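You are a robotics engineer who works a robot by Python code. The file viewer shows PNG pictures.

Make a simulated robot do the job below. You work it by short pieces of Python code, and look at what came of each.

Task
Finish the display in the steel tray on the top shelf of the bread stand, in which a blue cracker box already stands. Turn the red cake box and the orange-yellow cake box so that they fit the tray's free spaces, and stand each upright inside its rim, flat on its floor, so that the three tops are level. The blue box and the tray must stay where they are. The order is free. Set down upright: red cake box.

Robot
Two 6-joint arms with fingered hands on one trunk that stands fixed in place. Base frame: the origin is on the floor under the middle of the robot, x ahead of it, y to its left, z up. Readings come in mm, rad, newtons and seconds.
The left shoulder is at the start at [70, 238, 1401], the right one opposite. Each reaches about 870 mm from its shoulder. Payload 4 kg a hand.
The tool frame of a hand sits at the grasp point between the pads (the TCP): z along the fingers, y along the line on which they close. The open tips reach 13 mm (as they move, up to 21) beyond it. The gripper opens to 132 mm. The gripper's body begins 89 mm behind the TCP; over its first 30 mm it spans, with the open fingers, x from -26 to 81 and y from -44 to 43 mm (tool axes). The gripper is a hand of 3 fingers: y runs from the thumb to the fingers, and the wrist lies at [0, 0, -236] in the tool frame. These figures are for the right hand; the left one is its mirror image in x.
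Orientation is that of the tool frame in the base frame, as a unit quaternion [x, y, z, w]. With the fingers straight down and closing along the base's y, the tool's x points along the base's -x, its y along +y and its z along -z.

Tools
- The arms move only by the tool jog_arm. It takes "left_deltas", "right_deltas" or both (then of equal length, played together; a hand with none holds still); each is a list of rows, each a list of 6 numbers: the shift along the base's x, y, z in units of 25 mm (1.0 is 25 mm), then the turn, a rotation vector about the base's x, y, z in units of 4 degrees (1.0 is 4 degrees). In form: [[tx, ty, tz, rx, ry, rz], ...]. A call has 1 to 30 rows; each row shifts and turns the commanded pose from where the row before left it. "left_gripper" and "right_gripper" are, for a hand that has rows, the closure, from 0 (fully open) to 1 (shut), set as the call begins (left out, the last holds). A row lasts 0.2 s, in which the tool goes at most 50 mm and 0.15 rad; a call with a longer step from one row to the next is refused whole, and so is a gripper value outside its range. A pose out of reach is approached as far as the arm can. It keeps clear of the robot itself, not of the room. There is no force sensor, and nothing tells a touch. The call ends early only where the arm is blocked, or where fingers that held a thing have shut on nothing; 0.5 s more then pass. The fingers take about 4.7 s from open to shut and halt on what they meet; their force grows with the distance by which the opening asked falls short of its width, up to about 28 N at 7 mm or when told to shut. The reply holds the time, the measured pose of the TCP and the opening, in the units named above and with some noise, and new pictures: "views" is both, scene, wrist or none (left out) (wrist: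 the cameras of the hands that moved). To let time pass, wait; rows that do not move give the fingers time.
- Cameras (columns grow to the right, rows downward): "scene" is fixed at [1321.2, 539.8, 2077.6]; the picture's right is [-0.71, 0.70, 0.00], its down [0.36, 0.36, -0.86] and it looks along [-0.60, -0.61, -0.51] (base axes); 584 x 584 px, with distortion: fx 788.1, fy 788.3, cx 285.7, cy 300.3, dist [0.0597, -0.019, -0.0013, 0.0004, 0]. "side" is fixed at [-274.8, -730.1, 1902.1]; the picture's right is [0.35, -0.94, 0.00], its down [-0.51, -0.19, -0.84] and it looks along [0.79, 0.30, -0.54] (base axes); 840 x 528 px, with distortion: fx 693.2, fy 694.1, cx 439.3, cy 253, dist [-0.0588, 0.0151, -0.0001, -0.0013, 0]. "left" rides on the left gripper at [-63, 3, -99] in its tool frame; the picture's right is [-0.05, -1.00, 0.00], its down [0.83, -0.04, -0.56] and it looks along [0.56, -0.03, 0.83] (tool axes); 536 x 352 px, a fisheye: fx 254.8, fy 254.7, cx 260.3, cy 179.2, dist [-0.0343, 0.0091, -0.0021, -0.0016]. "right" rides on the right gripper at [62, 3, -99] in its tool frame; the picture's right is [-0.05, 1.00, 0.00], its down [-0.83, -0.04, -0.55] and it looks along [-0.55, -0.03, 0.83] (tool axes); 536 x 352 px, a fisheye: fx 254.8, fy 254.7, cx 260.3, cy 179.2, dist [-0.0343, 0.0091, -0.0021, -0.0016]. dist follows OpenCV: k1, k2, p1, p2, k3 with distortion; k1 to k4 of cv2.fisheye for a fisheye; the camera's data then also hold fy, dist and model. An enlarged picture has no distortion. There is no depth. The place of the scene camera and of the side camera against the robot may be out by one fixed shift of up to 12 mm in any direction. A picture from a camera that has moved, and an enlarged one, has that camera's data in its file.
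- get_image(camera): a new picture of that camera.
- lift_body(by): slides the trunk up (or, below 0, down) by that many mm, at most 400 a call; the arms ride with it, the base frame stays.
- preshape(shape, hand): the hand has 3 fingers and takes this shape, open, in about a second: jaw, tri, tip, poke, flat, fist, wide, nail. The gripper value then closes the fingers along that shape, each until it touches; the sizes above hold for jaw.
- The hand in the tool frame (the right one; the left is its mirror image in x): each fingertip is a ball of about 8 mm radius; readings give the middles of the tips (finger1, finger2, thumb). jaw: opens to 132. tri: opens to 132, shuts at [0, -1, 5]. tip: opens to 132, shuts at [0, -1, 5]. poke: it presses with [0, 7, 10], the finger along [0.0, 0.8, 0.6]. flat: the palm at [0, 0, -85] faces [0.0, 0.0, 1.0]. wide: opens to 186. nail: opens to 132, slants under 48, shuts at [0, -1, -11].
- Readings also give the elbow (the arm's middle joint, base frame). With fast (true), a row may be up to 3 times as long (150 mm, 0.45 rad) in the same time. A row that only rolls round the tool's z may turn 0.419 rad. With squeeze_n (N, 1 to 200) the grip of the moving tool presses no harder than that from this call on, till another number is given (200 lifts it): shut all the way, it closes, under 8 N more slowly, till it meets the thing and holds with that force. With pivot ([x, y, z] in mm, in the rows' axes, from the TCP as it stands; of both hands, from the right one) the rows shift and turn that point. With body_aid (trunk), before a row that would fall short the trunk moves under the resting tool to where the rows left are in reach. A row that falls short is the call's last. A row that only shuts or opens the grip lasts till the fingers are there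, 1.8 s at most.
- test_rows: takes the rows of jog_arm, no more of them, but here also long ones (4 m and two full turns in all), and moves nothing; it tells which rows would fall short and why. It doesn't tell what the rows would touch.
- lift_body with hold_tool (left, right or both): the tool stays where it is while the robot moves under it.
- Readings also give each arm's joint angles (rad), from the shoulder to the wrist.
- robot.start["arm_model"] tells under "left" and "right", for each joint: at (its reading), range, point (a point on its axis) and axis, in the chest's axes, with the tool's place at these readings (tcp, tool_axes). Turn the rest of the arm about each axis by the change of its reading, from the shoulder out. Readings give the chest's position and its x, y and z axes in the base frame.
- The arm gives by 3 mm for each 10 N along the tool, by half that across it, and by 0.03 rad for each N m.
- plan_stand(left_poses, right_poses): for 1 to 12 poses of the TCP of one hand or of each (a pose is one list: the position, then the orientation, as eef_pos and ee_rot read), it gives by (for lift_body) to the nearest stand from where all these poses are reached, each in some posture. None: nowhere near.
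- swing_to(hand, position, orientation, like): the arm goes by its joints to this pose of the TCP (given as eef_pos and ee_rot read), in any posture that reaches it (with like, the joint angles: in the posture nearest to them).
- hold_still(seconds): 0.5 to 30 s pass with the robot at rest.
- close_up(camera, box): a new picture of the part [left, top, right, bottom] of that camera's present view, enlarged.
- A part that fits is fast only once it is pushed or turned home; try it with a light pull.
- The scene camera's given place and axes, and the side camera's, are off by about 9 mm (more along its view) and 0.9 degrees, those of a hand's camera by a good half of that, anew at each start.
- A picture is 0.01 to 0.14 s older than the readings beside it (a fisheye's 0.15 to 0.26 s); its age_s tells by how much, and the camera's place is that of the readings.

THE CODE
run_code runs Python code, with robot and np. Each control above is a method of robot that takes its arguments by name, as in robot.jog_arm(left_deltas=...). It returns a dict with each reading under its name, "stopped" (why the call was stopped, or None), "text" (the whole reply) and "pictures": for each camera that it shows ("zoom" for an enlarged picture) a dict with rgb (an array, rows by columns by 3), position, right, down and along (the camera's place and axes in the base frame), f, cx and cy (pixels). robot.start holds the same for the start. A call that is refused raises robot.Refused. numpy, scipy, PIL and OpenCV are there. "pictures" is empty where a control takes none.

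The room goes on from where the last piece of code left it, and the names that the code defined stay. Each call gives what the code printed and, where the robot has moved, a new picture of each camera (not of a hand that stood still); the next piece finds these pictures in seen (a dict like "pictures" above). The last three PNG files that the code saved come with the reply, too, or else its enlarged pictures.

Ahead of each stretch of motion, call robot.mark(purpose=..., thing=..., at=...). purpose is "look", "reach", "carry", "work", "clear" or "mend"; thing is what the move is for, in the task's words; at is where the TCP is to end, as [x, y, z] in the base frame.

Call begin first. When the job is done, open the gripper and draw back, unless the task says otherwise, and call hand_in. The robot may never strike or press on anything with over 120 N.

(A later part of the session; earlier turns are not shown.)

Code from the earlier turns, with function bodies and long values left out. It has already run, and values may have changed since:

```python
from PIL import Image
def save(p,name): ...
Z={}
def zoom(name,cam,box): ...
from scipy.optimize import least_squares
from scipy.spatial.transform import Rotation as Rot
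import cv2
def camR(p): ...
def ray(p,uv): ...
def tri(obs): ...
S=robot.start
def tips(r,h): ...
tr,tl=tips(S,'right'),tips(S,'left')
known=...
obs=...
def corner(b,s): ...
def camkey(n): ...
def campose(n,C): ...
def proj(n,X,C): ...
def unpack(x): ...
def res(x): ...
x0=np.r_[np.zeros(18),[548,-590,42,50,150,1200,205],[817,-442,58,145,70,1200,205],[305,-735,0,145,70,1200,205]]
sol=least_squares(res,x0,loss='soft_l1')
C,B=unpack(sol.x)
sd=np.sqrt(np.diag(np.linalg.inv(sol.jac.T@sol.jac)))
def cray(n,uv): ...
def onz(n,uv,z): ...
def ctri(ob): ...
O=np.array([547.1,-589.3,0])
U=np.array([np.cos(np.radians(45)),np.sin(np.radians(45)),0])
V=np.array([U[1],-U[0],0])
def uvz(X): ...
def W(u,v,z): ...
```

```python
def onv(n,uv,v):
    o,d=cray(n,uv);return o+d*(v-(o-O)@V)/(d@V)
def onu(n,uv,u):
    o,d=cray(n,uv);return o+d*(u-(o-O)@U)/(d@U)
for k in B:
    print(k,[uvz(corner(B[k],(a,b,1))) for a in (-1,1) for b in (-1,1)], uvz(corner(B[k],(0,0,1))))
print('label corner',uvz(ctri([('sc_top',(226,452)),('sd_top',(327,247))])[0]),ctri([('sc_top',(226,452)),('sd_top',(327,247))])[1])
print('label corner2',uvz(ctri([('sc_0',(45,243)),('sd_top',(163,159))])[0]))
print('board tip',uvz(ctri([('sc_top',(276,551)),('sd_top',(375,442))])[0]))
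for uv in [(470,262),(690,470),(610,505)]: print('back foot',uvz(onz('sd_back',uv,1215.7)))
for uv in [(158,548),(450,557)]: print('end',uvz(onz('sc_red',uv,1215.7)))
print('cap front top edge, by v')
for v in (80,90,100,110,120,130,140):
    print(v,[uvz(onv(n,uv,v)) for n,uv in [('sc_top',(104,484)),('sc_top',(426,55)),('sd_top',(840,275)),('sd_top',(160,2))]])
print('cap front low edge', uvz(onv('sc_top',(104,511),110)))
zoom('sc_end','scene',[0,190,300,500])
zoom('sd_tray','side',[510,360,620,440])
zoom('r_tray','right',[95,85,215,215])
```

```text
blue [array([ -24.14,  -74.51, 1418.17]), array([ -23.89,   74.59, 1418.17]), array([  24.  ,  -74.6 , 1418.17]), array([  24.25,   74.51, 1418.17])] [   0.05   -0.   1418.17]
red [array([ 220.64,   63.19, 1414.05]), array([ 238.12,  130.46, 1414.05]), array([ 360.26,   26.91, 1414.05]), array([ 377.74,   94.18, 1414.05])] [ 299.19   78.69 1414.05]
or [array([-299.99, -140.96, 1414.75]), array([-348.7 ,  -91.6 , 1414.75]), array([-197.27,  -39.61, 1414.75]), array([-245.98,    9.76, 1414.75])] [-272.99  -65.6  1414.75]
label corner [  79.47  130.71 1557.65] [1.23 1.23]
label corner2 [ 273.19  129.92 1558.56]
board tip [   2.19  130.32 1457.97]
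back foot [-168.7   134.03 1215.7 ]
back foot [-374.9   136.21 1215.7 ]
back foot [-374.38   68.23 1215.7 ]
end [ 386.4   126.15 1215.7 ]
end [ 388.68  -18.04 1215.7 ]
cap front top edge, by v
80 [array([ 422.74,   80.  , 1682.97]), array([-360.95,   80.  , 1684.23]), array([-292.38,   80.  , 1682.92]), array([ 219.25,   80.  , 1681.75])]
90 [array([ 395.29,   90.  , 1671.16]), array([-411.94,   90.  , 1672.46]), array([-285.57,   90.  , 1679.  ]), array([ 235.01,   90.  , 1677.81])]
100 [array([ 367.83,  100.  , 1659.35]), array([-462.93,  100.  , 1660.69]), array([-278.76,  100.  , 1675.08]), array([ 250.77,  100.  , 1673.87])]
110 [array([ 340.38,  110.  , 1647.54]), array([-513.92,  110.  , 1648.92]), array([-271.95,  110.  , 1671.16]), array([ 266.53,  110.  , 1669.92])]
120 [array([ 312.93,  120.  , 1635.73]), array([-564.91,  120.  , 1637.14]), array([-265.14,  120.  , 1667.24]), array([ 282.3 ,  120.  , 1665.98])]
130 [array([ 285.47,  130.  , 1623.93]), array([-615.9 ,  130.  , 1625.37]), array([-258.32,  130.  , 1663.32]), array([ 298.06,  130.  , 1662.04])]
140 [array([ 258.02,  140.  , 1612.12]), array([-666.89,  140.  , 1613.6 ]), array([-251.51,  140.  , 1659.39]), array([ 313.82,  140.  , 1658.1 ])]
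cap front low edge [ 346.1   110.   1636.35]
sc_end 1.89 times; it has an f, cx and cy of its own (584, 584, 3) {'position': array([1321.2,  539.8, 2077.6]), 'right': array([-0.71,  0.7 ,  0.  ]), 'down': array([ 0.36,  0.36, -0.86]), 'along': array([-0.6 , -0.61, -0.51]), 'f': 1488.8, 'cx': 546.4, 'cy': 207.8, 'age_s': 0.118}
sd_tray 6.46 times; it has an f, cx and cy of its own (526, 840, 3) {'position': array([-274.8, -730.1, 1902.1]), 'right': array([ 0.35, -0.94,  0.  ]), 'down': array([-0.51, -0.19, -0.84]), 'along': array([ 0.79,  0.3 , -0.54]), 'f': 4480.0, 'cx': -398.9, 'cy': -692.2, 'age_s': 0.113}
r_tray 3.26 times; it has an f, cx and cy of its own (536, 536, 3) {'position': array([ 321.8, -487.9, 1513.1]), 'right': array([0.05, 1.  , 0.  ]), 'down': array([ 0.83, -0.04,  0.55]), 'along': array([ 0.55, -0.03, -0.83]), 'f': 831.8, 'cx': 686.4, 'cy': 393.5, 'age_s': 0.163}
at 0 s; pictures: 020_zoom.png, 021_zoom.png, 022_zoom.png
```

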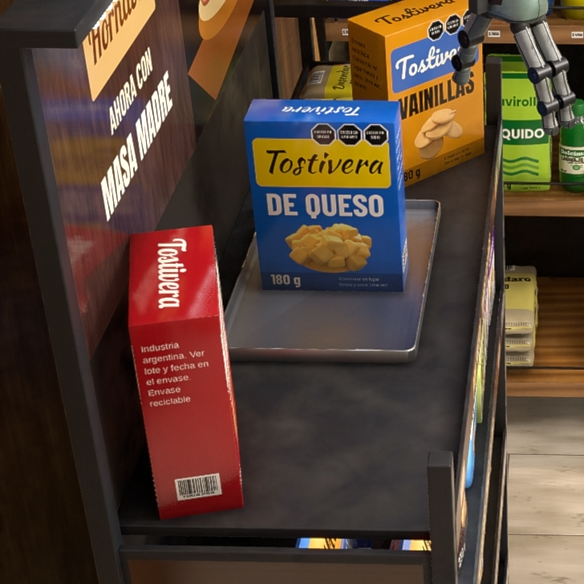

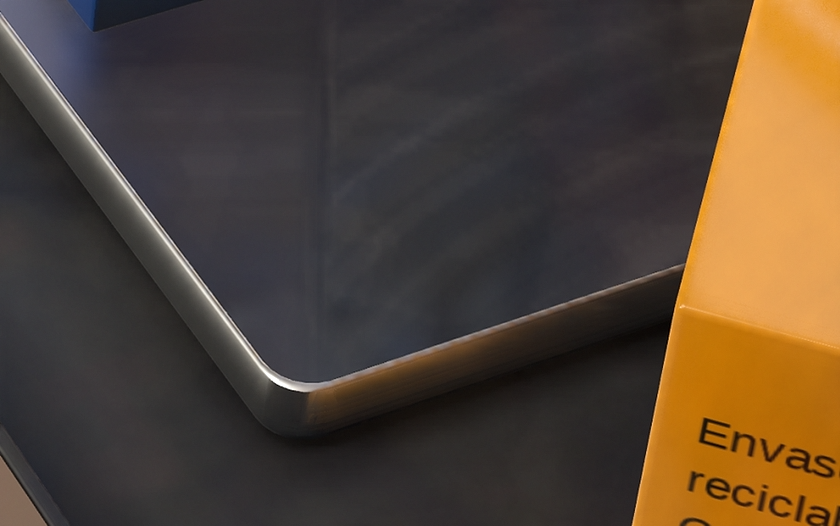

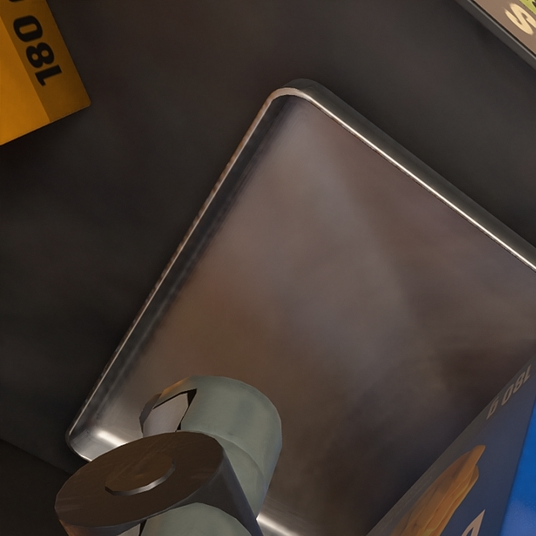

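```python
def tool_of(r,h): return np.array(r[h+'_eef_pos']),Rot.from_quat(r[h+'_ee_rot']).as_matrix()
def ontool(n,uv,r,h,x):
    p,R=tool_of(r,h);o,d=cray(n,uv);o=(o-p)@R;d=d@R;return o+d*(x-o[0])/d[0]
print('left thumb'); 
for uv,x in [((495,323),11),((532,391),10),((560,429),0),((442,222),0)]: print(ontool('sd_lh',uv,S,'left',x))
print('left finger')
for uv,x in [((277,293),23),((276,354),22),((293,391),12),((317,212),12)]: print(ontool('sd_lh',uv,S,'left',x))
print('left finger scene')
for uv,x in [((503,371),-23),((520,458),-22),((528,501),-12),((460,225),-12)]: print(ontool('sc_lh',uv,S,'left',x))
print('left thumb scene')
for uv,x in [((227,188),-11),((188,235),-10),((184,260),0)]: print(ontool('sc_lh',uv,S,'left',x))
print('right finger scene')
for uv,x in [((312,373),-23),((335,466),-22),((359,520),-12),((272,235),-12)]: print(ontool('sc_rh',uv,S,'right',x))
zoom('sd_lh2','side',[95,60,195,140])
zoom('r_f','right',[350,120,500,352])
zoom('sd_rh','side',[400,40,560,320])
```

```text
left thumb
[ 11.   -59.31 -49.59]
[ 10.   -71.8  -18.54]
[  0.   -74.43   3.37]
[  0.   -30.18 -89.31]
left finger
[ 23.    55.27 -51.16]
[ 22.    66.69 -19.44]
[12.   72.93  3.55]
[ 12.    30.51 -89.44]
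left finger scene
[-23.    60.12 -52.78]
[-22.    71.89 -20.98]
[-12.    74.33   4.97]
[-12.    30.96 -90.33]
left thumb scene
[-11.   -56.29 -50.62]
[-10.   -69.72 -18.78]
[  0.   -75.59   3.84]
right finger scene
[-23.    61.42 -51.1 ]
[-22.    72.03 -18.77]
[-12.    73.86   5.05]
[-12.    29.41 -89.63]
sd_lh2 6.39 times; it has an f, cx and cy of its own (526, 840, 3) {'position': array([-274.8, -730.1, 1902.1]), 'right': array([ 0.35, -0.94,  0.  ]), 'down': array([-0.51, -0.19, -0.84]), 'along': array([ 0.79,  0.3 , -0.54]), 'f': 4428.0, 'cx': 2323.0, 'cy': 1252.0, 'age_s': 0.113}
r_f 0.84 times; it has an f, cx and cy of its own (536, 536, 3) {'position': array([ 321.8, -487.9, 1513.1]), 'right': array([0.05, 1.  , 0.  ]), 'down': array([ 0.83, -0.04,  0.55]), 'along': array([ 0.55, -0.03, -0.83]), 'f': 213.0, 'cx': 79.0, 'cy': 79.0, 'age_s': 0.163}
sd_rh 1.87 times; it has an f, cx and cy of its own (526, 840, 3) {'position': array([-274.8, -730.1, 1902.1]), 'right': array([ 0.35, -0.94,  0.  ]), 'down': array([-0.51, -0.19, -0.84]), 'along': array([ 0.79,  0.3 , -0.54]), 'f': 1295.0, 'cx': 343.0, 'cy': 400.3, 'age_s': 0.113}
at 0 s; pictures: 023_zoom.png, 024_zoom.png, 025_zoom.png
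```

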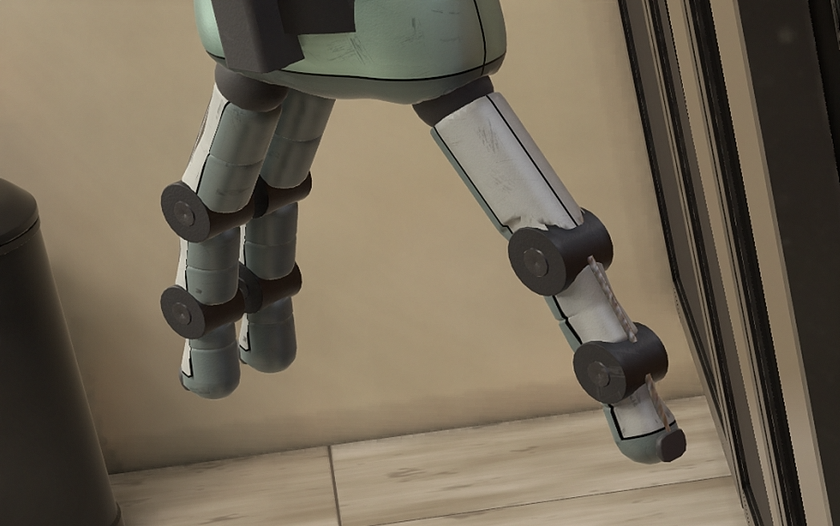

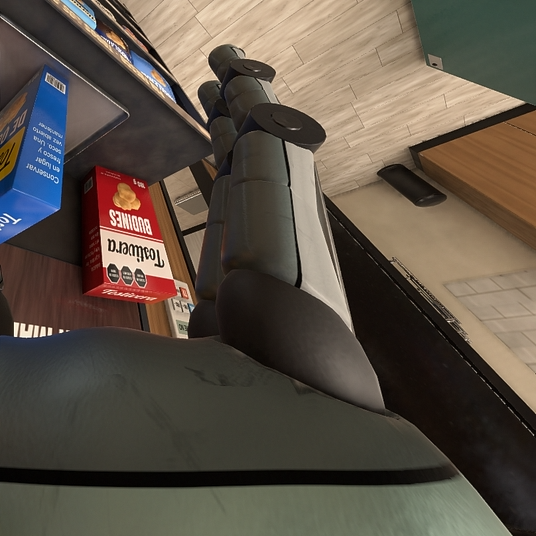

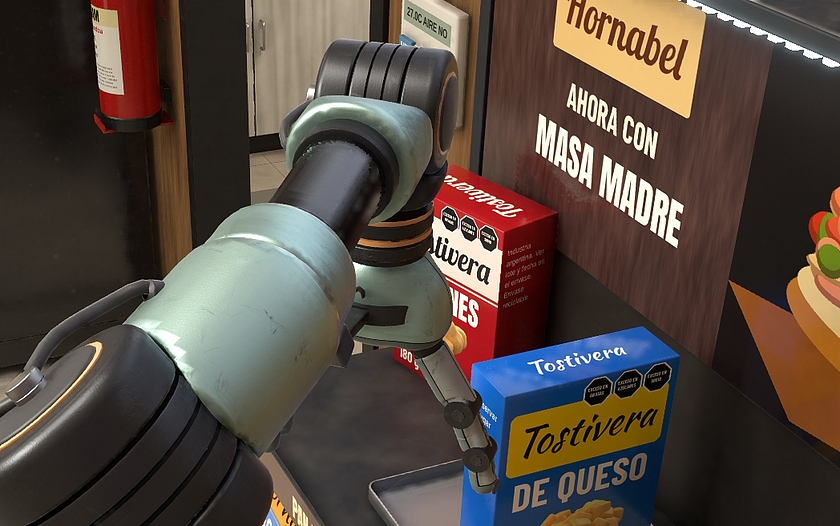

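```python
AM=S['arm_model']['right'];q0=np.array(AM['at']);PT=np.array(AM['point']);AX=np.array(AM['axis']);RG=np.array(AM['range'])
def fk(q,chest):
    R=np.eye(3);t=np.zeros(3);pts=[]
    for i in range(7):
        pts.append(R@PT[i]+t)
        if i==2: continue
        Ri=Rot.from_rotvec(AX[i]/np.linalg.norm(AX[i])*(q[i]-q0[i])).as_matrix()
        t=R@(PT[i]-Ri@PT[i])+t;R=R@Ri
    c=np.array(chest,float)
    return R@np.array(AM['tcp'])+t+c,R@np.array(AM['tool_axes']).T,np.array(pts)+c
print(fk(q0,S['chest position'])[0],S['right_eef_pos'])
idx=[0,1,3,4,5,6]
def ik(p,R,chest,qi):
    def f(x):
        q=np.zeros(7);q[idx]=x;pp,RR,_=fk(q,chest);return np.r_[pp-p,200*Rot.from_matrix(RR@R.T).as_rotvec()]
    s=least_squares(f,np.clip(np.array(qi)[idx],RG[idx,0]+1e-3,RG[idx,1]-1e-3),bounds=(RG[idx,0],RG[idx,1]));q=np.zeros(7);q[idx]=s.x;return q,np.linalg.norm(s.fun)
Rdown=np.diag([-1.,1,-1])
def Rz(a): return Rot.from_euler('z',a,degrees=True).as_matrix()
def Ry(a): return Rot.from_euler('y',a,degrees=True).as_matrix()
def Rtop(yaw): return Rz(yaw)@Rdown
def Rtilt(ayaw,th): return Rz(ayaw)@Ry(-th)@Rz(180)@Rdown   # camera on the upper side, fingers lean along ayaw
from scipy.spatial.transform import Slerp
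def follow(keys,chest,q,n=8,pr=True):
    for (a,Ra,na),(b,Rb,nb) in zip(keys[:-1],keys[1:]):
        sl=Slerp([0,1],Rot.from_matrix([Ra,Rb]));em=0
        for t in np.linspace(0,1,n+1)[1:]:
            q,e=ik(a+(b-a)*t,sl(t).as_matrix(),chest,q);em=max(em,e)
        P=fk(q,chest)[2]
        if pr: print(nb,q,'err %.1f'%em,'elbow',uvz(P[3]),'wrist',uvz(P[5]))
    return q
ch=[6,-1.6,1490]
sdir=np.array([np.cos(np.radians(-30.4)),np.sin(np.radians(-30.4)),0]);rc=np.array([814.3,-433.4,1414])
for oy in (-45,135):
  for th in (45,):
    print(oy,th)
    keys=[(np.array([384,-491,1505.]),Rtop(0),'s'),(np.array([308,-736,1460.]),Rtop(0),'pre'),(np.array([308,-736,1390.]),Rtop(0),'pick'),(W(-95,0,1425),Rtop(oy),'over'),(W(-95,0,1393),Rtop(oy),'place'),(W(-95,0,1460),Rtop(oy),'up'),
      (W(80,-30,1470),Rtilt((oy+180+329.6)/2,th/2),'mid'),
      (rc+[0,0,40]-50*sdir,Rtilt(-30.4,th),'prered'),(rc+[0,0,-12]-5*sdir,Rtilt(-30.4,th),'red'),(W(240,10,1410),Rtilt(0,th),'mid'),(W(90,0,1430),Rtilt(45,th),'over'),(W(90,0,1405),Rtilt(45,th),'place'),(W(30,0,1480),Rtilt(45,th),'back')]
    follow(keys,ch,q0)
for uv in [(288,135),(336,130),(305,203),(349,203),(325,207)]:
    print([ontool('sd_lh',uv,S,'left',x) for x in (30,45,60)])
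```

```text
[ 379.4 -489.5 1417.2] [384.2, -490.8, 1415.2]
-45 45
pre [ 0.23  1.85  0.    0.99 -1.47  1.92  0.97] err 1.8 elbow [-299.11 -360.74 1584.84] wrist [-272.82  -65.37 1696.4 ]
pick [ 0.44  1.6   0.    1.03 -1.78  2.01  0.98] err 11.6 elbow [-297.95 -341.81 1513.55] wrist [-271.43  -47.98 1629.05]
over [ 0.8   1.24  0.    1.33 -2.08  2.01  2.07] err 60.3 elbow [-234.02 -302.15 1440.04] wrist [-139.33  -67.96 1631.27]
place [ 0.78  1.19  0.    1.29 -2.14  2.01  2.04] err 58.9 elbow [-223.9  -299.38 1428.55] wrist [-131.36  -54.21 1606.61]
up [ 0.83  1.28  0.    1.36 -2.04  2.01  2.09] err 73.4 elbow [-242.81 -305.04 1451.57] wrist [-148.    -82.88 1656.61]
mid [ 1.32  0.61  0.    0.96 -2.86  2.01  0.18] err 143.2 elbow [ -32.19 -268.77 1456.73] wrist [  41.08  -28.76 1650.13]
prered [ 1.14  0.38  0.    1.25 -2.86  1.58 -1.32] err 132.2 elbow [  29.73 -299.83 1395.22] wrist [ 157.84 -104.78 1609.5 ]
red [ 1.15  0.37  0.    1.01 -2.86  1.36 -1.38] err 64.5 elbow [  31.84 -299.8  1397.94] wrist [ 169.99  -63.03 1556.77]
mid [ 1.    0.48  0.    1.39 -2.67  1.62 -1.65] err 53.3 elbow [ -12.29 -298.64 1362.27] wrist [ 121.71 -108.2  1577.1 ]
over [ 1.15  0.87  0.    0.94 -1.93  1.88 -2.56] err 0.0 elbow [-119.15 -268.75 1434.63] wrist [ -77.24    0.   1597.09]
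place [ 1.06  0.89  0.    0.98 -1.88  1.83 -2.56] err 0.0 elbow [-128.59 -272.92 1419.59] wrist [ -77.24    0.   1572.09]
back [ 1.32  0.94  0.    0.83 -1.99  2.01 -2.62] err 0.9 elbow [-135.63 -266.33 1473.52] wrist [-137.55   -0.82 1646.38]
135 45
pre [ 0.23  1.85  0.    0.99 -1.47  1.92  0.97] err 1.8 elbow [-299.11 -360.74 1584.84] wrist [-272.82  -65.37 1696.4 ]
pick [ 0.44  1.6   0.    1.03 -1.78  2.01  0.98] err 11.6 elbow [-297.95 -341.81 1513.55] wrist [-271.43  -47.98 1629.05]
over [-0.61  2.3   0.    0.8  -0.66  1.54 -1.33] err 3.6 elbow [-152.66 -311.37 1648.72] wrist [ -95.08   -0.07 1661.4 ]
place [-0.61  2.26  0.    0.88 -0.69  1.46 -1.3 ] err 0.0 elbow [-161.57 -309.61 1641.56] wrist [ -95.08   -0.07 1629.4 ]
up [-0.64  2.34  0.    0.68 -0.61  1.63 -1.38] err 0.0 elbow [-138.63 -310.88 1653.01] wrist [ -95.08   -0.07 1696.4 ]
mid [-0.37  2.57  0.    1.39 -0.78  1.02 -0.92] err 2.7 elbow [-122.2  -372.68 1731.  ] wrist [  64.44 -120.38 1687.49]
prered [-0.54  2.57  0.    1.53 -1.07  0.12 -0.75] err 104.2 elbow [ -95.59 -346.03 1707.27] wrist [  91.88 -125.59 1578.26]
red [-0.72  2.57  0.    1.38  0.06  0.06 -1.87] err 111.9 elbow [ -69.4  -319.79 1673.61] wrist [  92.49  -88.15 1530.4 ]
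mid [-0.61  2.57  0.    1.45 -0.1   0.25 -2.05] err 99.9 elbow [ -85.28 -335.7  1695.49] wrist [  91.73 -107.32 1565.52]
over [-0.61  2.26  0.    1.    0.08  1.17 -3.  ] err 8.6 elbow [-162.38 -309.78 1641.47] wrist [ -74.33   -8.08 1601.44]
place [-0.61  2.23  0.    1.06  0.05  1.1  -3.  ] err 13.0 elbow [-169.31 -309.06 1636.46] wrist [ -72.96  -12.79 1578.84]
back [-0.53  2.2   0.    0.85 -0.    1.38 -3.  ] err 11.1 elbow [-185.48 -315.94 1639.28] wrist [-136.51   -3.05 1647.95]
[array([  30.  ,   17.6 , -131.04]), array([  45.  ,    1.64, -136.98]), array([  60.  ,  -14.32, -142.91])]
[array([  30.  ,  -10.87, -136.69]), array([  45.  ,  -26.37, -142.54]), array([  60.  ,  -41.86, -148.38])]
[array([  30.  ,   17.29, -100.56]), array([  45.  ,    1.34, -106.99]), array([  60.  ,  -14.62, -113.43])]
[array([  30.  ,   -8.56, -103.94]), array([  45.  ,  -24.09, -110.32]), array([  60.  ,  -39.62, -116.69])]
[array([  30.  ,    6.05, -100.21]), array([  45.  ,   -9.72, -106.65]), array([  60.  ,  -25.49, -113.09])]
at 0 s; pictures: none, as the robot has not moved
```

```python
def allik(p,R,chest):
    out=[]
    for s in ([1,.6,0,1,-2.2,1.5,0],[1,.6,0,1,2.2,1.5,0],[1,.6,0,1,.5,-1.5,0],[-.4,2.2,0,1,-.7,1.5,0],[-.4,2.2,0,1,2.3,-1.5,0]):
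        for q7 in (-1.8,1.8):
            s=list(s);s[6]=q7;q,e=ik(p,R,chest,s)
            if e<1 and not any(np.abs(q-o).max()<.02 for o in out): out.append(q)
    return out
poses={'or_pick':(np.array([308,-736,1392.]),Rtop(0)),'or_over':(W(-95,0,1425),Rtop(-45)),'or_up':(W(-95,0,1450),Rtop(-45)),
'red45':(rc+[0,0,-12]-5*sdir,Rtilt(-30.4,45)),'red55':(rc+[0,0,-12]-15*sdir,Rtilt(-30.4,55)),'redplace45':(W(90,0,1405),Rtilt(45,45))}
for cz in (1400,1440,1490):
    print('chest',cz)
    for k,(p,R) in poses.items():
        print('  ',k,*allik(p,R,[6,-1.6,cz]))
```

```text
chest 1400
   or_pick [ 0.13  1.94  0.    0.92 -1.35  1.9   0.93] [ 0.13  1.94  0.    0.92  1.79 -1.9  -2.21]
   or_over [-0.88  2.42  0.    0.19 -0.46  1.9   1.6 ] [-0.88  2.42  0.    0.19  2.68 -1.9  -1.54]
   or_up
   red45 [ 1.55  0.18  0.    0.58 -0.25 -1.39  1.87]
   red55 [ 1.3   0.18  0.    1.01 -0.27 -1.41  1.87]
   redplace45 [ 1.41  0.81  0.    0.8  -2.11  1.99 -2.57] [ 1.41  0.81  0.    0.8   1.03 -1.99  0.57] [-0.64  2.33  0.    0.8   0.15  1.36 -2.99]
chest 1440
   or_pick [ 0.35  1.76  0.    1.04 -1.6   1.97  1.  ] [ 0.35  1.76  0.    1.04  1.54 -1.97 -2.14]
   or_over [-0.66  2.36  0.    0.61 -0.59  1.68  1.74] [-0.67  2.36  0.    0.61  2.55 -1.68 -1.4 ]
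   or_up [-0.74  2.4   0.    0.44 -0.54  1.78  1.68] [-0.74  2.4   0.    0.44  2.61 -1.78 -1.46]
   red45 [ 1.42  0.19  0.    0.71 -0.22 -1.39  1.88]
   red55 [ 1.2   0.18  0.    1.07 -0.26 -1.37  1.89]
   redplace45 [ 1.24  0.85  0.    0.9  -1.99  1.92 -2.56] [ 1.24  0.85  0.    0.9   1.15 -1.92  0.58]
chest 1490
   or_pick
   or_over [-0.61  2.3   0.    0.8  -0.66  1.54  1.81] [-0.61  2.3   0.    0.8   2.48 -1.54 -1.33]
   or_up [-0.63  2.33  0.    0.72 -0.63  1.6   1.78] [-0.63  2.33  0.    0.72  2.51 -1.6  -1.36]
   red45 [ 1.29  0.19  0.    0.81 -0.21 -1.36  1.9 ]
   red55 [ 1.09  0.19  0.    1.12 -0.25 -1.32  1.92]
   redplace45 [ 1.06  0.89  0.    0.98 -1.88  1.83 -2.56] [ 1.06  0.89  0.    0.97  1.26 -1.83  0.58]
at 0 s; pictures: none, as the robot has not moved
```

```python
from scipy.interpolate import PchipInterpolator
last=S
def cur(): return tool_of(last,'right')
def mkrows(way,n=None,vmax=28,wmax=0.11):
    # way: list of (pos,R); smooth path from the present pose
    p0,R0=cur();P=np.array([p0]+[w[0] for w in way],float);Rs=Rot.from_matrix([R0]+[w[1] for w in way])
    seg=np.maximum(np.linalg.norm(np.diff(P,axis=0),axis=1)/vmax,(Rs[1:]*Rs[:-1].inv()).magnitude()/wmax)+1e-6
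    T=np.r_[0,np.cumsum(seg)]
    if n is None: n=int(min(30,max(3,np.ceil(T[-1]+3))))
    k=min(3,n//2);v=np.ones(n);ramp=(np.arange(k)+1)/(k+1);v[:k]=ramp;v[n-k:]=ramp[::-1]
    t=np.r_[0,np.cumsum(v)]/v.sum()*T[-1];t[-1]=T[-1];t=np.minimum(t,T[-1])
    pp=PchipInterpolator(T,P)(t);rr=Slerp(T,Rs)(t)
    rows=np.c_[np.diff(pp,axis=0)/25,np.degrees((rr[1:]*rr[:-1].inv()).as_rotvec())/4]
    return rows.tolist(),pp,rr
def show(r):
    p,R=tool_of(r,'right')
    print('stopped',r['stopped'],'t',r['time_s'],'pos',p,'uvz',uvz(p),'w',r['right_width'],'q',np.array(r['right_joint angles']),'chest',r['chest position'])
    print(' tool x',np.round(R[:,0],3).tolist(),'y',np.round(R[:,1],3).tolist(),'z',np.round(R[:,2],3).tolist(),'tips',r['right_fingertips'])
def go(way,n=None,vmax=28,wmax=0.11,**kw):
    global last
    rows,_,_=mkrows(way,n,vmax,wmax);last=robot.jog_arm(right_deltas=rows,**kw);show(last);return last
oc=corner(B['or'],(0,0,1));print(oc)
keys=[(np.array([384,-491,1453.]),Rtop(0),'s'),(oc+[0,0,38],Rtop(0),'pre'),(oc+[0,0,-16],Rtop(0),'pick'),(oc+[0,0,18],Rtop(0),'lift'),(W(-92,0,1433),Rtop(-45),'over'),(W(-92,0,1401),Rtop(-45),'place')]
follow(keys,[6,-1.6,1436],q0)
robot.mark(purpose='reach',thing='orange-yellow cake box',at=[307.7,-735.9,1399])
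last=robot.lift_body(by=36);show(last)
rows,_,_=mkrows([(oc+[0,0,36],Rtop(0.4))])
print(robot.test_rows(right_deltas=rows)['text'])
```

```text
[ 307.68 -735.94 1414.75]
pre [ 0.03  2.03  0.    0.83 -1.24  1.9   0.88] err 0.0 elbow [-272.62 -362.77 1579.18] wrist [-273.    -65.64 1689.15]
pick [ 0.28  1.82  0.    1.01 -1.52  1.94  0.99] err 0.0 elbow [-302.16 -359.34 1519.98] wrist [-273.01  -65.63 1635.15]
lift [ 0.11  1.96  0.    0.91 -1.33  1.9   0.93] err 0.0 elbow [-285.68 -363.19 1561.07] wrist [-273.01  -65.63 1669.15]
over [-0.7   2.38  0.    0.54 -0.56  1.72  1.72] err 0.0 elbow [-121.39 -307.07 1597.06] wrist [ -92.04   -0.01 1669.4 ]
place [-0.64  2.34  0.    0.7  -0.62  1.62  1.78] err 0.0 elbow [-139.08 -310.96 1599.  ] wrist [ -92.04   -0.01 1637.4 ]
stopped None t 1.1 pos [ 385.3 -491.1 1450. ] uvz [ -44.97 -183.85 1450.  ] w 131.9 q [ 0.16  2.23  0.    1.67 -0.9   1.67  1.65] chest [5.2, -0.6, 1436.7]
 tool x [-1.0, -0.0, 0.002] y [0.0, 1.0, 0.002] z [-0.002, 0.002, -1.0] tips [[11.8, 74.0, 4.5], [-12.6, 74.7, 4.6], [0.0, -75.8, 4.3]]
every row is in reach
right fingertips at the last pose, as now bent (base frame): [[292.0, -660.0, 1447.0], [316.0, -660.0, 1447.0], [305.0, -809.0, 1448.0]]
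at 1 s; pictures: scene, right, left, side
```

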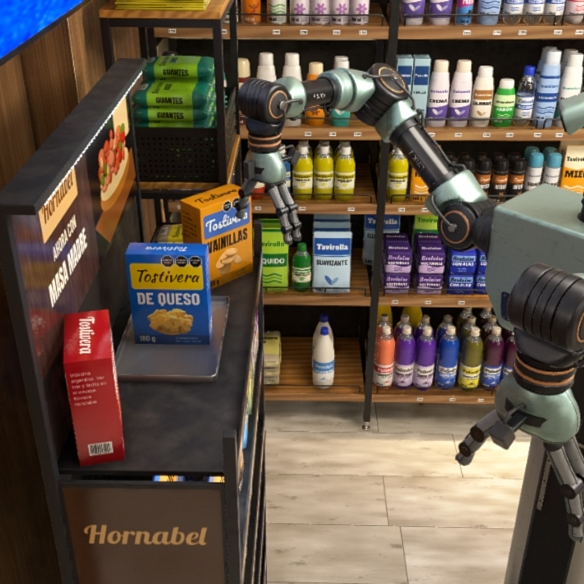

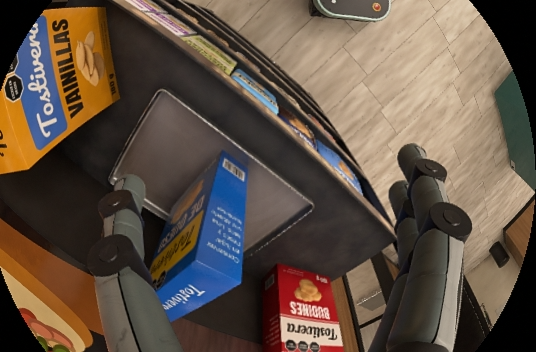

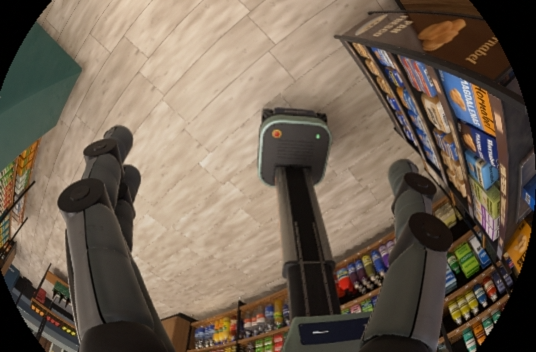

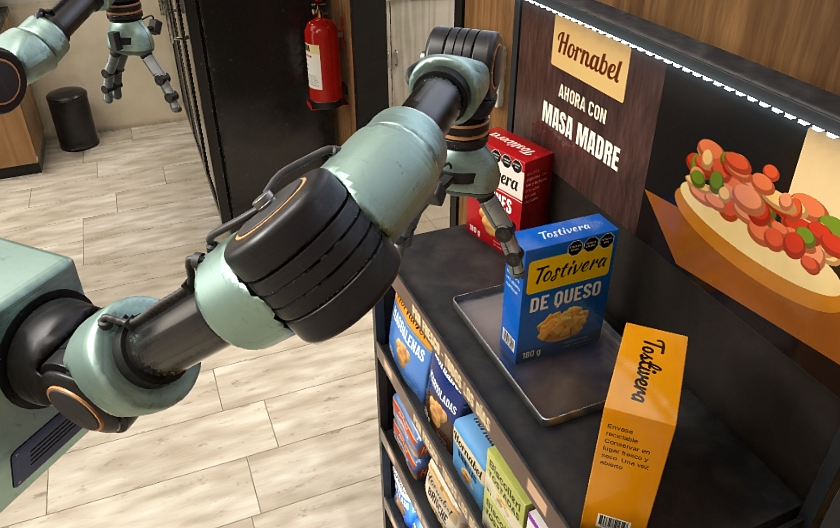

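```python
for k,n in (('right','r_1'),('side','sd_1'),('scene','sc_1')): Z[n]=seen[k]
zoom('r_red1','right',[240,245,370,352]);zoom('sd_red1','side',[440,115,600,275])
r=go([(oc+[0,0,37],Rtop(0.4))],right_gripper=0.22)
def overlay(n,boxes,name,extra=None,scale=1):
    im=np.ascontiguousarray(Z[n]['rgb']).astype(np.uint8).copy()
    if scale!=1: im=cv2.resize(im,None,fx=scale,fy=scale,interpolation=cv2.INTER_CUBIC)
    def line(a,b,col):
        pts=(proj(n,np.linspace(a,b,20),C)+.5)*scale-.5
        if np.abs(pts).max()<1e4: cv2.polylines(im,[np.round(pts*16).astype(np.int32)],False,col,1,cv2.LINE_AA,4)
    for b in boxes:
        cs=[(-1,-1),(1,-1),(1,1),(-1,1)]
        for i in range(4):
            for z in (0,1): line(corner(b,(*cs[i],z)),corner(b,(*cs[(i+1)%4],z)),(0,255,0))
            line(corner(b,(*cs[i],0)),corner(b,(*cs[i],1)),(0,255,0))
    if extra is not None:
        for X in extra: cv2.circle(im,tuple(np.round((proj(n,X,C)+.5)*scale-.5).astype(int).tolist()),3,(255,0,255),-1)
    Image.fromarray(im).save(name)
def zq(name,cam,box):
    Z[name]=robot.close_up(camera=cam,box=box)['pictures']['zoom']
def gi(name,cam): Z[name]=robot.get_image(camera=cam)['pictures'][cam]
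TRAY=np.array([547.1,-589.3,45,299,200,1216,16])
gi('r_2','right');overlay('r_2',[B['or'],B['blue'],TRAY],'a.png',tips(last,'right'),2)
zq('sd_2','side',[560,200,800,440]);overlay('sd_2',[B['or']],'b.png',tips(last,'right'))
zq('sc_2','scene',[150,110,290,250]);overlay('sc_2',[B['or']],'c.png',tips(last,'right'))
```

```text
r_red1 3.13 times; it has an f, cx and cy of its own (536, 536, 3) {'position': array([ 321.6, -489. , 1548.4]), 'right': array([0.05, 1.  , 0.  ]), 'down': array([ 0.83, -0.04,  0.55]), 'along': array([ 0.55, -0.03, -0.83]), 'f': 798.2, 'cx': 77.4, 'cy': -199.1, 'age_s': 0.161}
sd_red1 3.27 times; it has an f, cx and cy of its own (526, 840, 3) {'position': array([-274.8, -730.1, 1902.1]), 'right': array([ 0.35, -0.94,  0.  ]), 'down': array([-0.51, -0.19, -0.84]), 'along': array([ 0.79,  0.3 , -0.54]), 'f': 2267.8, 'cx': 154.2, 'cy': 453.5, 'age_s': 0.077}
stopped None t 4.8 pos [ 303.5 -734.4 1453.3] uvz [-274.85  -69.65 1453.3 ] w 100.2 q [ 0.1   2.01  0.    0.88 -1.29  1.92  0.9 ] chest [3.2, -2.4, 1437.2]
 tool x [-1.0, -0.01, 0.0] y [-0.01, 1.0, -0.002] z [0.0, -0.002, -1.0] tips [[11.8, 58.6, 5.6], [-11.6, 59.4, 4.4], [-0.1, -59.7, 4.4]]
at 5 s; pictures: scene, right, side, a.png, b.png, c.png
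```

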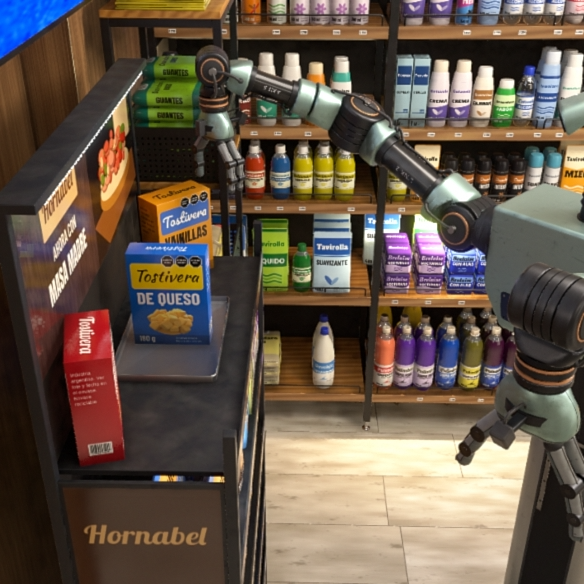

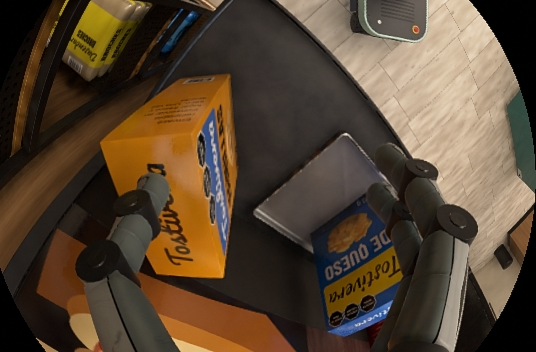

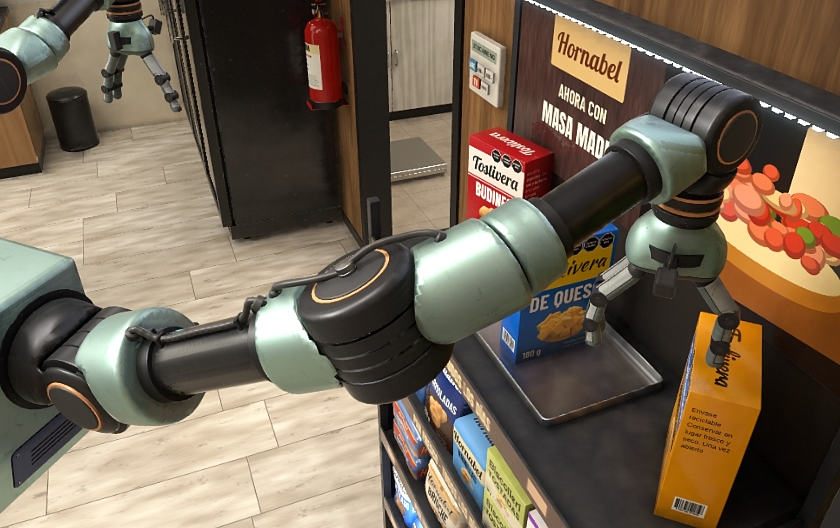

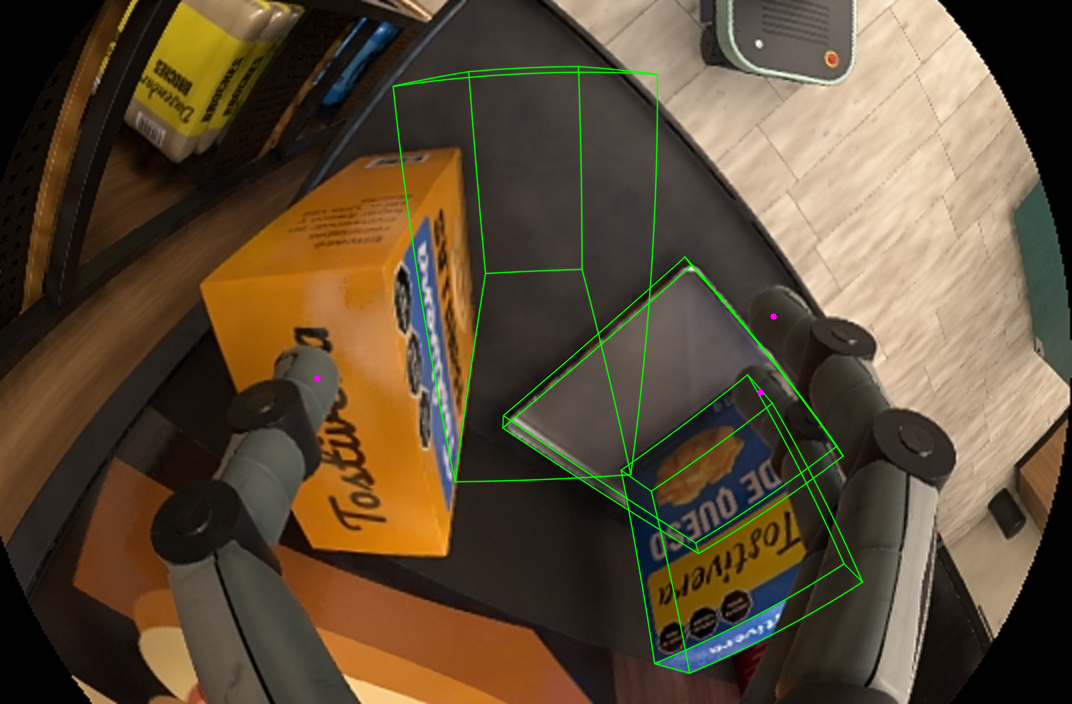

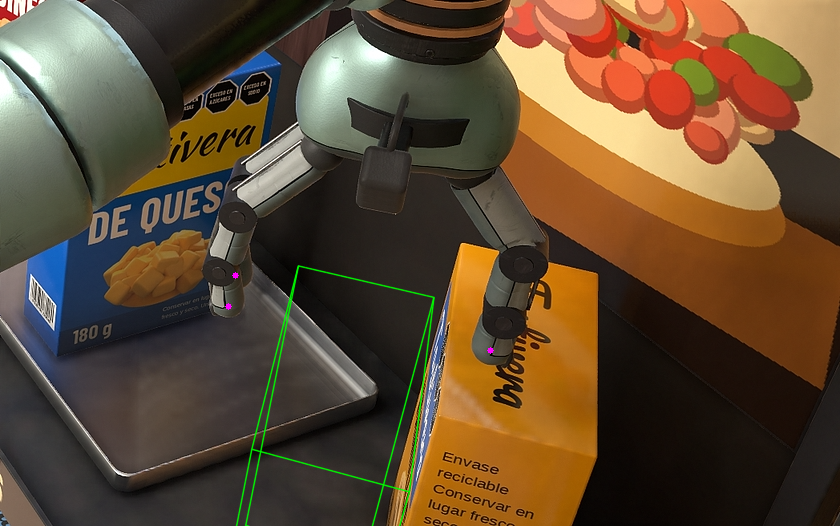

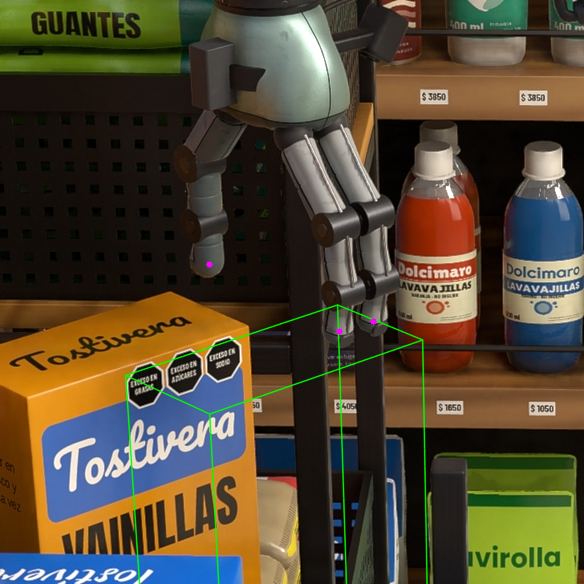

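```python
zoom('sd_or2','side',[630,295,790,528])
zoom('sc_or2','scene',[125,165,235,275])
zoom('r_or2','right',[90,60,300,290])
```

```text
sd_or2 2.20 times; it has an f, cx and cy of its own (526, 840, 3) {'position': array([-274.8, -730.1, 1902.1]), 'right': array([ 0.35, -0.94,  0.  ]), 'down': array([-0.51, -0.19, -0.84]), 'along': array([ 0.79,  0.3 , -0.54]), 'f': 1523.1, 'cx': -160.9, 'cy': -92.8, 'age_s': 0.088}
sc_or2 5.32 times; it has an f, cx and cy of its own (584, 584, 3) {'position': array([1321.2,  539.8, 2077.6]), 'right': array([-0.71,  0.7 ,  0.  ]), 'down': array([ 0.36,  0.36, -0.86]), 'along': array([-0.6 , -0.61, -0.51]), 'f': 4194.1, 'cx': 853.0, 'cy': 717.8, 'age_s': 0.094}
r_or2 1.74 times; it has an f, cx and cy of its own (536, 536, 3) {'position': array([ 239.1, -732.3, 1553. ]), 'right': array([ 0.04,  1.  , -0.  ]), 'down': array([ 0.83, -0.03,  0.55]), 'along': array([ 0.55, -0.03, -0.83]), 'f': 443.7, 'cx': 429.8, 'cy': 279.8, 'age_s': 0.172}
at 5 s; pictures: 036_zoom.png, 037_zoom.png, 038_zoom.png
```

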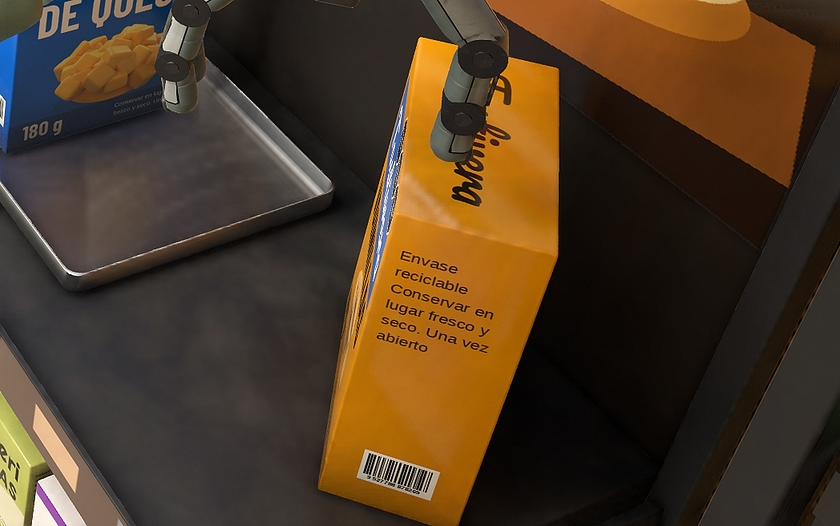

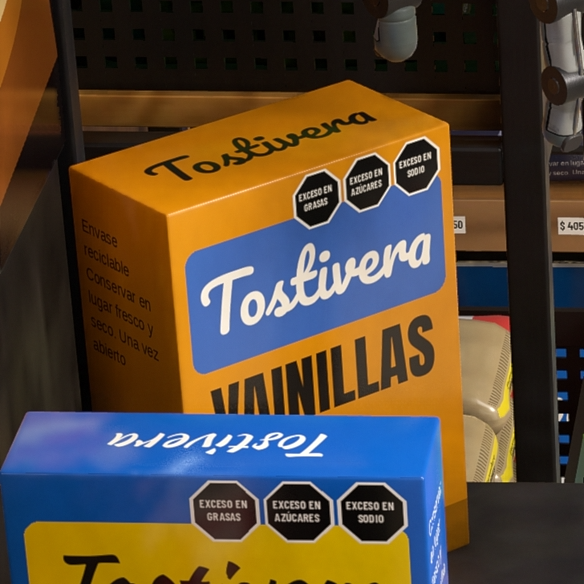

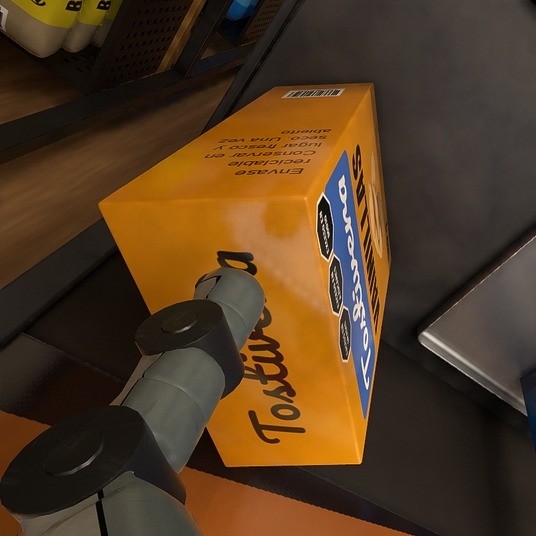

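```python
zq('sd_red2','side',[440,115,600,255]);overlay('sd_red2',[B['red']],'a.png')
zq('sc_all2','scene',[40,230,280,480]);overlay('sc_all2',[B['red'],B['blue'],TRAY],'b.png')
zq('r_tr2','right',[240,110,440,345]);overlay('r_tr2',[],'c.png',tips(last,'right'),2)
R2=last
```

```text
at 5 s; pictures: a.png, b.png, c.png
```

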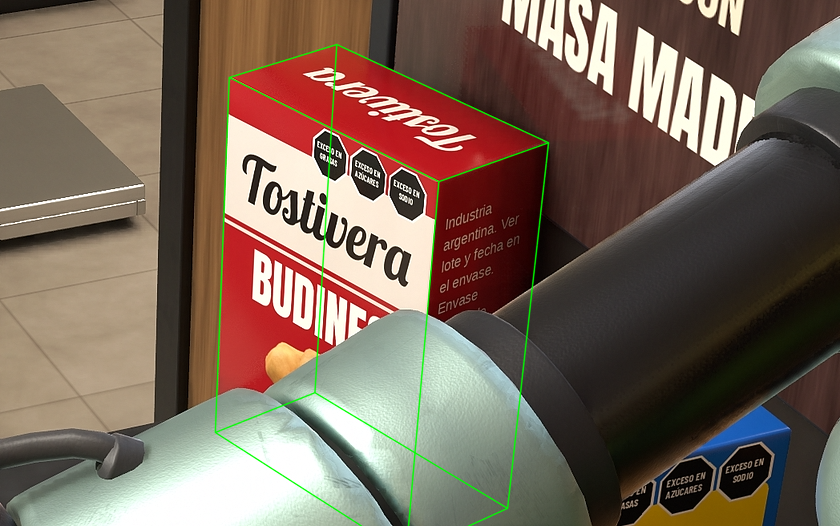

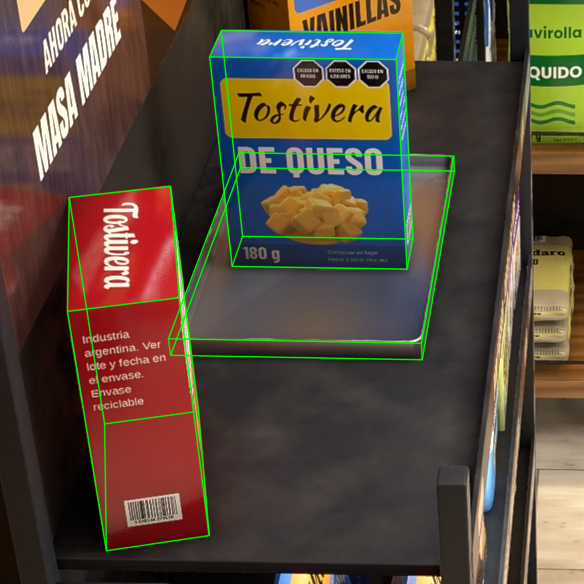

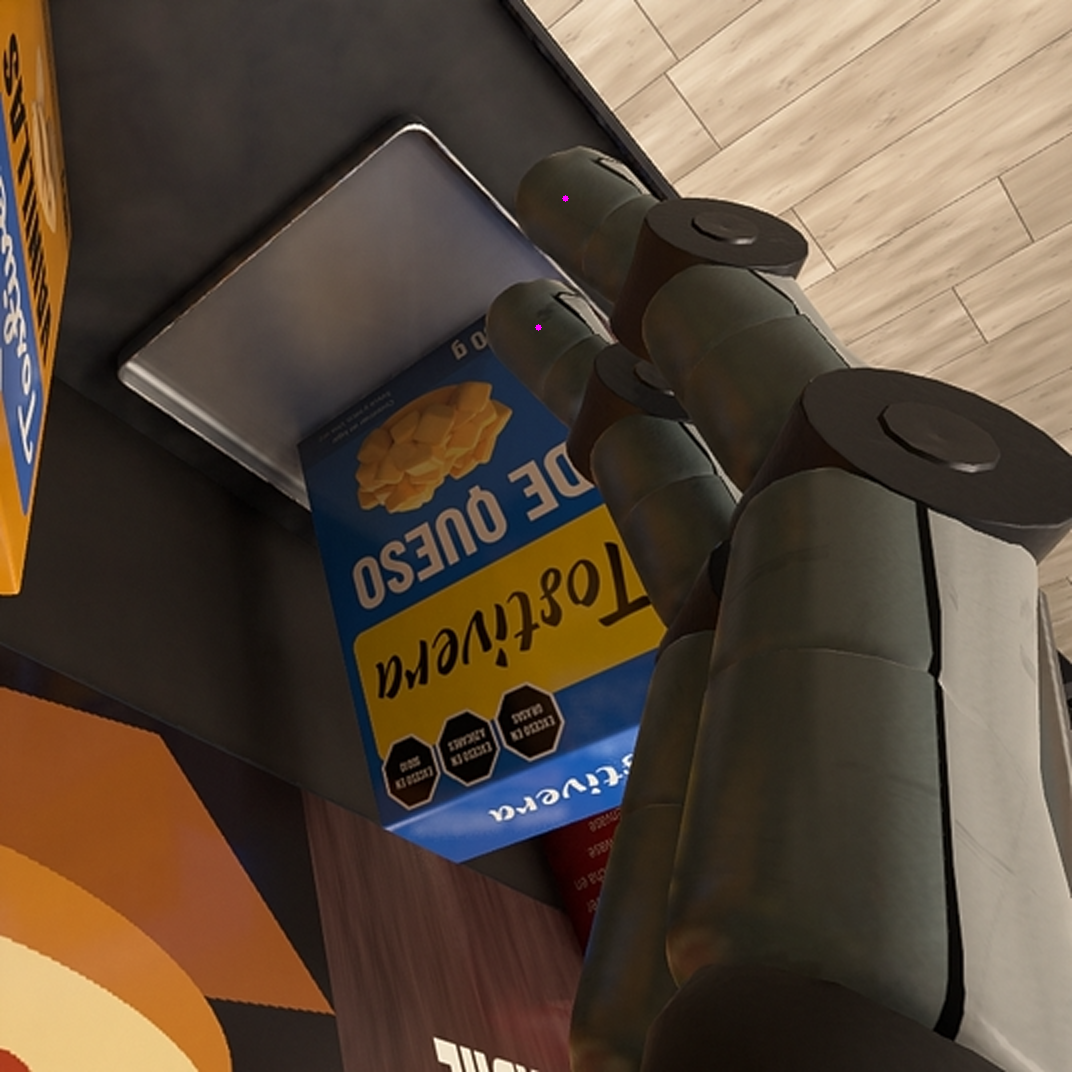

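```python
for i in range(3):
    g=robot.get_image(camera='right');print(g['text'][:80],g.get('right_eef_pos'),g['pictures']['right']['position'])
print(Z['r_2']['position'],Z['r_tr2']['position'])
t2=tips(R2,'right')
known+=[('sd_or2',t2[2],(451,142)),('sc_or2',t2[2],(396,42)),('sd_2',t2[0],(226,303)),('sc_2',t2[1],(340,329))]
obs+=[('sd_or2','or2',(1,-1,1),(419,37)),('sd_or2','or2',(1,1,1),(559,68)),('sd_or2','or2',(-1,-1,1),(394,214)),('sd_or2','or2',(-1,1,1),(558,256)),('sd_or2','or2',(-1,-1,0),(318,488)),
('sc_or2','or2',(1,1,1),(69,167)),('sc_or2','or2',(1,-1,1),(167,214)),('sc_or2','or2',(-1,1,1),(348,79)),('sc_or2','or2',(-1,-1,1),(449,123)),('sc_or2','or2',(-1,-1,0),(469,543)),
('r_or2','or2',(-1,1,1),(98,203)),('r_or2','or2',(-1,-1,1),(306,197)),('r_or2','or2',(1,-1,1),(361,464)),('r_or2','or2',(1,1,1),(226,466)),('r_or2','or2',(-1,-1,0),(373,82)),('r_or2','or2',(-1,1,0),(276,86)),
('r_tr2','blue',(-1,1,0),(150,221)),('r_tr2','blue',(-1,1,1),(191,413)),('r_tr2','blue',(1,1,1),(228,431)),('sd_red2','red',(1,-1,1),(229,77))]
def unpack(x):
    C={'scene':x[0:6],'side':x[6:12],'right':x[12:18]}
    B={'blue':x[18:25],'red':x[25:32],'or':x[32:39],'or2':np.r_[x[39:42],x[35:39]]}
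    return C,B
set2={'r_or2','r_tr2'}
def res(x):
    C,B=unpack(x);r=[]
    for n,X,uv in known: r+=list((proj(n,X,C)-uv)/3)
    for n,b,s,uv in obs:
        off=0 if not n.startswith('r_') else (x[45:48] if n in set2 else x[42:45])
        r+=list((proj(n,corner(B[b],s)-off,C)-uv)/1.2)
    for k,sc in (('scene',1),('side',1),('right',.5)):
        r+=list(C[k][:3]/(np.array([7,7,10])*sc if sc==1 else 3))+list(C[k][3:]/(0.55*sc))
    r.append((B['red'][5]-B['or'][5])/0.3);r+=list(x[42:48]/2)
    # fingertips in the hand camera (camera-relative)
    p=Z['r_tr2'];Rc=camR(p);Rtc=camR({'right':[-0.0517,0.9987,0],'down':[-0.8315,-0.0438,-0.5538],'along':[-0.5531,-0.0274,0.8326]})
    for tp,uv in (([12,59,5],(286,99)),([-12,59,5],(268,164))):
        X=p['position']+Rc@Rtc.T@(np.array(tp)-[62.4,3,-99]);r+=list((proj('r_tr2',X,C)-uv)/3)
    return np.array(r)
x1=np.r_[sol.x,335,-818,0,np.zeros(6)]
sol2=least_squares(res,x1,loss='soft_l1');C,B=unpack(sol2.x)
print(C);print(B);print(sol2.cost,sol2.x[42:])
for n,X,uv in known: print(n,proj(n,X,C)-uv)
print(np.round(sol2.fun[-70:],1))
for k in B: print(k,[uvz(corner(B[k],(a,b,1))) for a in (-1,1) for b in (-1,1)], uvz(corner(B[k],(0,0,1))))
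print('finger at 100')
for uv,x in [((236,216),23),((218,273),22),((226,303),12),((522,265),11),((504,324),10),((491,348),0)]: print(ontool('sd_2',uv,R2,'right',x))
```

```text
taken None [ 239.1 -732.3 1553. ]
taken None [ 239.1 -732.3 1553. ]
taken None [ 239.1 -732.3 1553. ]
[ 239.1 -732.3 1553. ] [ 239.1 -732.3 1553. ]
{'scene': array([ 2.26, -3.42,  9.74,  0.77, -0.53, -0.6 ]), 'side': array([-8.25, -0.92, -7.6 ,  0.17, -0.29, -0.98]), 'right': array([-4.19, -7.51, -0.15, -0.02, -0.14,  0.12])}
{'blue': array([ 546.29, -589.65,   45.  ,   48.18,  149.06, 1218.39,  198.85]), 'red': array([ 813.47, -434.01,   59.54,  144.28,   69.48, 1214.91,  198.3 ]), 'or': array([ 306.88, -736.38,    0.33,  144.04,   69.19, 1214.9 ,  198.86]), 'or2': array([ 361.3 , -815.07,   -0.38,  144.04,   69.19, 1214.9 ,  198.86])}
27.268020907741466 [-0.99 -0.73  0.6   1.48 -0.66 -0.53]
sc_rh [-1.58 -2.87]
sc_rh [-0.3 -1.2]
sc_rh [ 0.84 -4.23]
sd_lh [0.64 1.21]
sd_lh [1.38 1.15]
sd_lh [-0.96  0.46]
sc_lh [4.1  0.13]
sc_lh [-0.77  0.98]
sd_blue [ 1.3  -2.76]
sd_or2 [-3.44  1.35]
sc_or2 [0.69 1.79]
sd_2 [1.39 0.26]
sc_2 [-1.82  1.22]
[-0.1  0.3 -0.4 -0.3  0.1  1.7 -0.4 -0.2 -0.1 -0.4  0.5 -0.2 -1.  -0.1  0.4  0.8  0.2  0.2  0.3 -0.3 -0.1 -0.5  0.3  0.4 -0.7  0.4 -0.5 -0.1  0.1  0.5  0.6
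 -0.5  0.6 -1.2  0.8  0.1  0.  -0.1 -0.3 -0.2  0.2  0.3 -0.5  1.   1.4 -1.  -1.1 -1.2 -0.1 -0.8  0.3 -0.5 -1.8 -1.4 -2.5 -0.1 -0.1 -0.5  0.4  0.  -0.5 -0.4
  0.3  0.7 -0.3 -0.3  0.1 -0.3 -0.1 -0.1]
blue [array([ -24.92,  -74.85, 1417.24]), array([ -24.91,   74.21, 1417.24]), array([  23.26,  -74.85, 1417.24]), array([  23.27,   74.21, 1417.24])] [  -0.83   -0.32 1417.24]
red [array([ 219.61,   63.04, 1413.22]), array([ 237.06,  130.29, 1413.22]), array([ 359.27,   26.8 , 1413.22]), array([ 376.71,   94.06, 1413.22])] [ 298.16   78.55 1413.22]
or [array([-300.76, -141.1 , 1413.77]), array([-349.4 ,  -91.89, 1413.77]), array([-198.31,  -39.83, 1413.77]), array([-246.96,    9.38, 1413.77])] [-273.86  -65.86 1413.77]
or2 [array([-316.99,  -47.31, 1413.77]), array([-366.24,    1.3 , 1413.77]), array([-215.81,   55.22, 1413.77]), array([-265.06,  103.82, 1413.77])] [-291.02   28.26 1413.77]
finger at 100
[ 23.    60.41 -53.49]
[ 22.    64.32 -18.77]
[12.   59.24  5.48]
[ 11.   -61.68 -52.21]
[ 10.   -61.73 -17.98]
[  0.   -60.7    4.77]
at 5 s; pictures: none, as the robot has not moved
```

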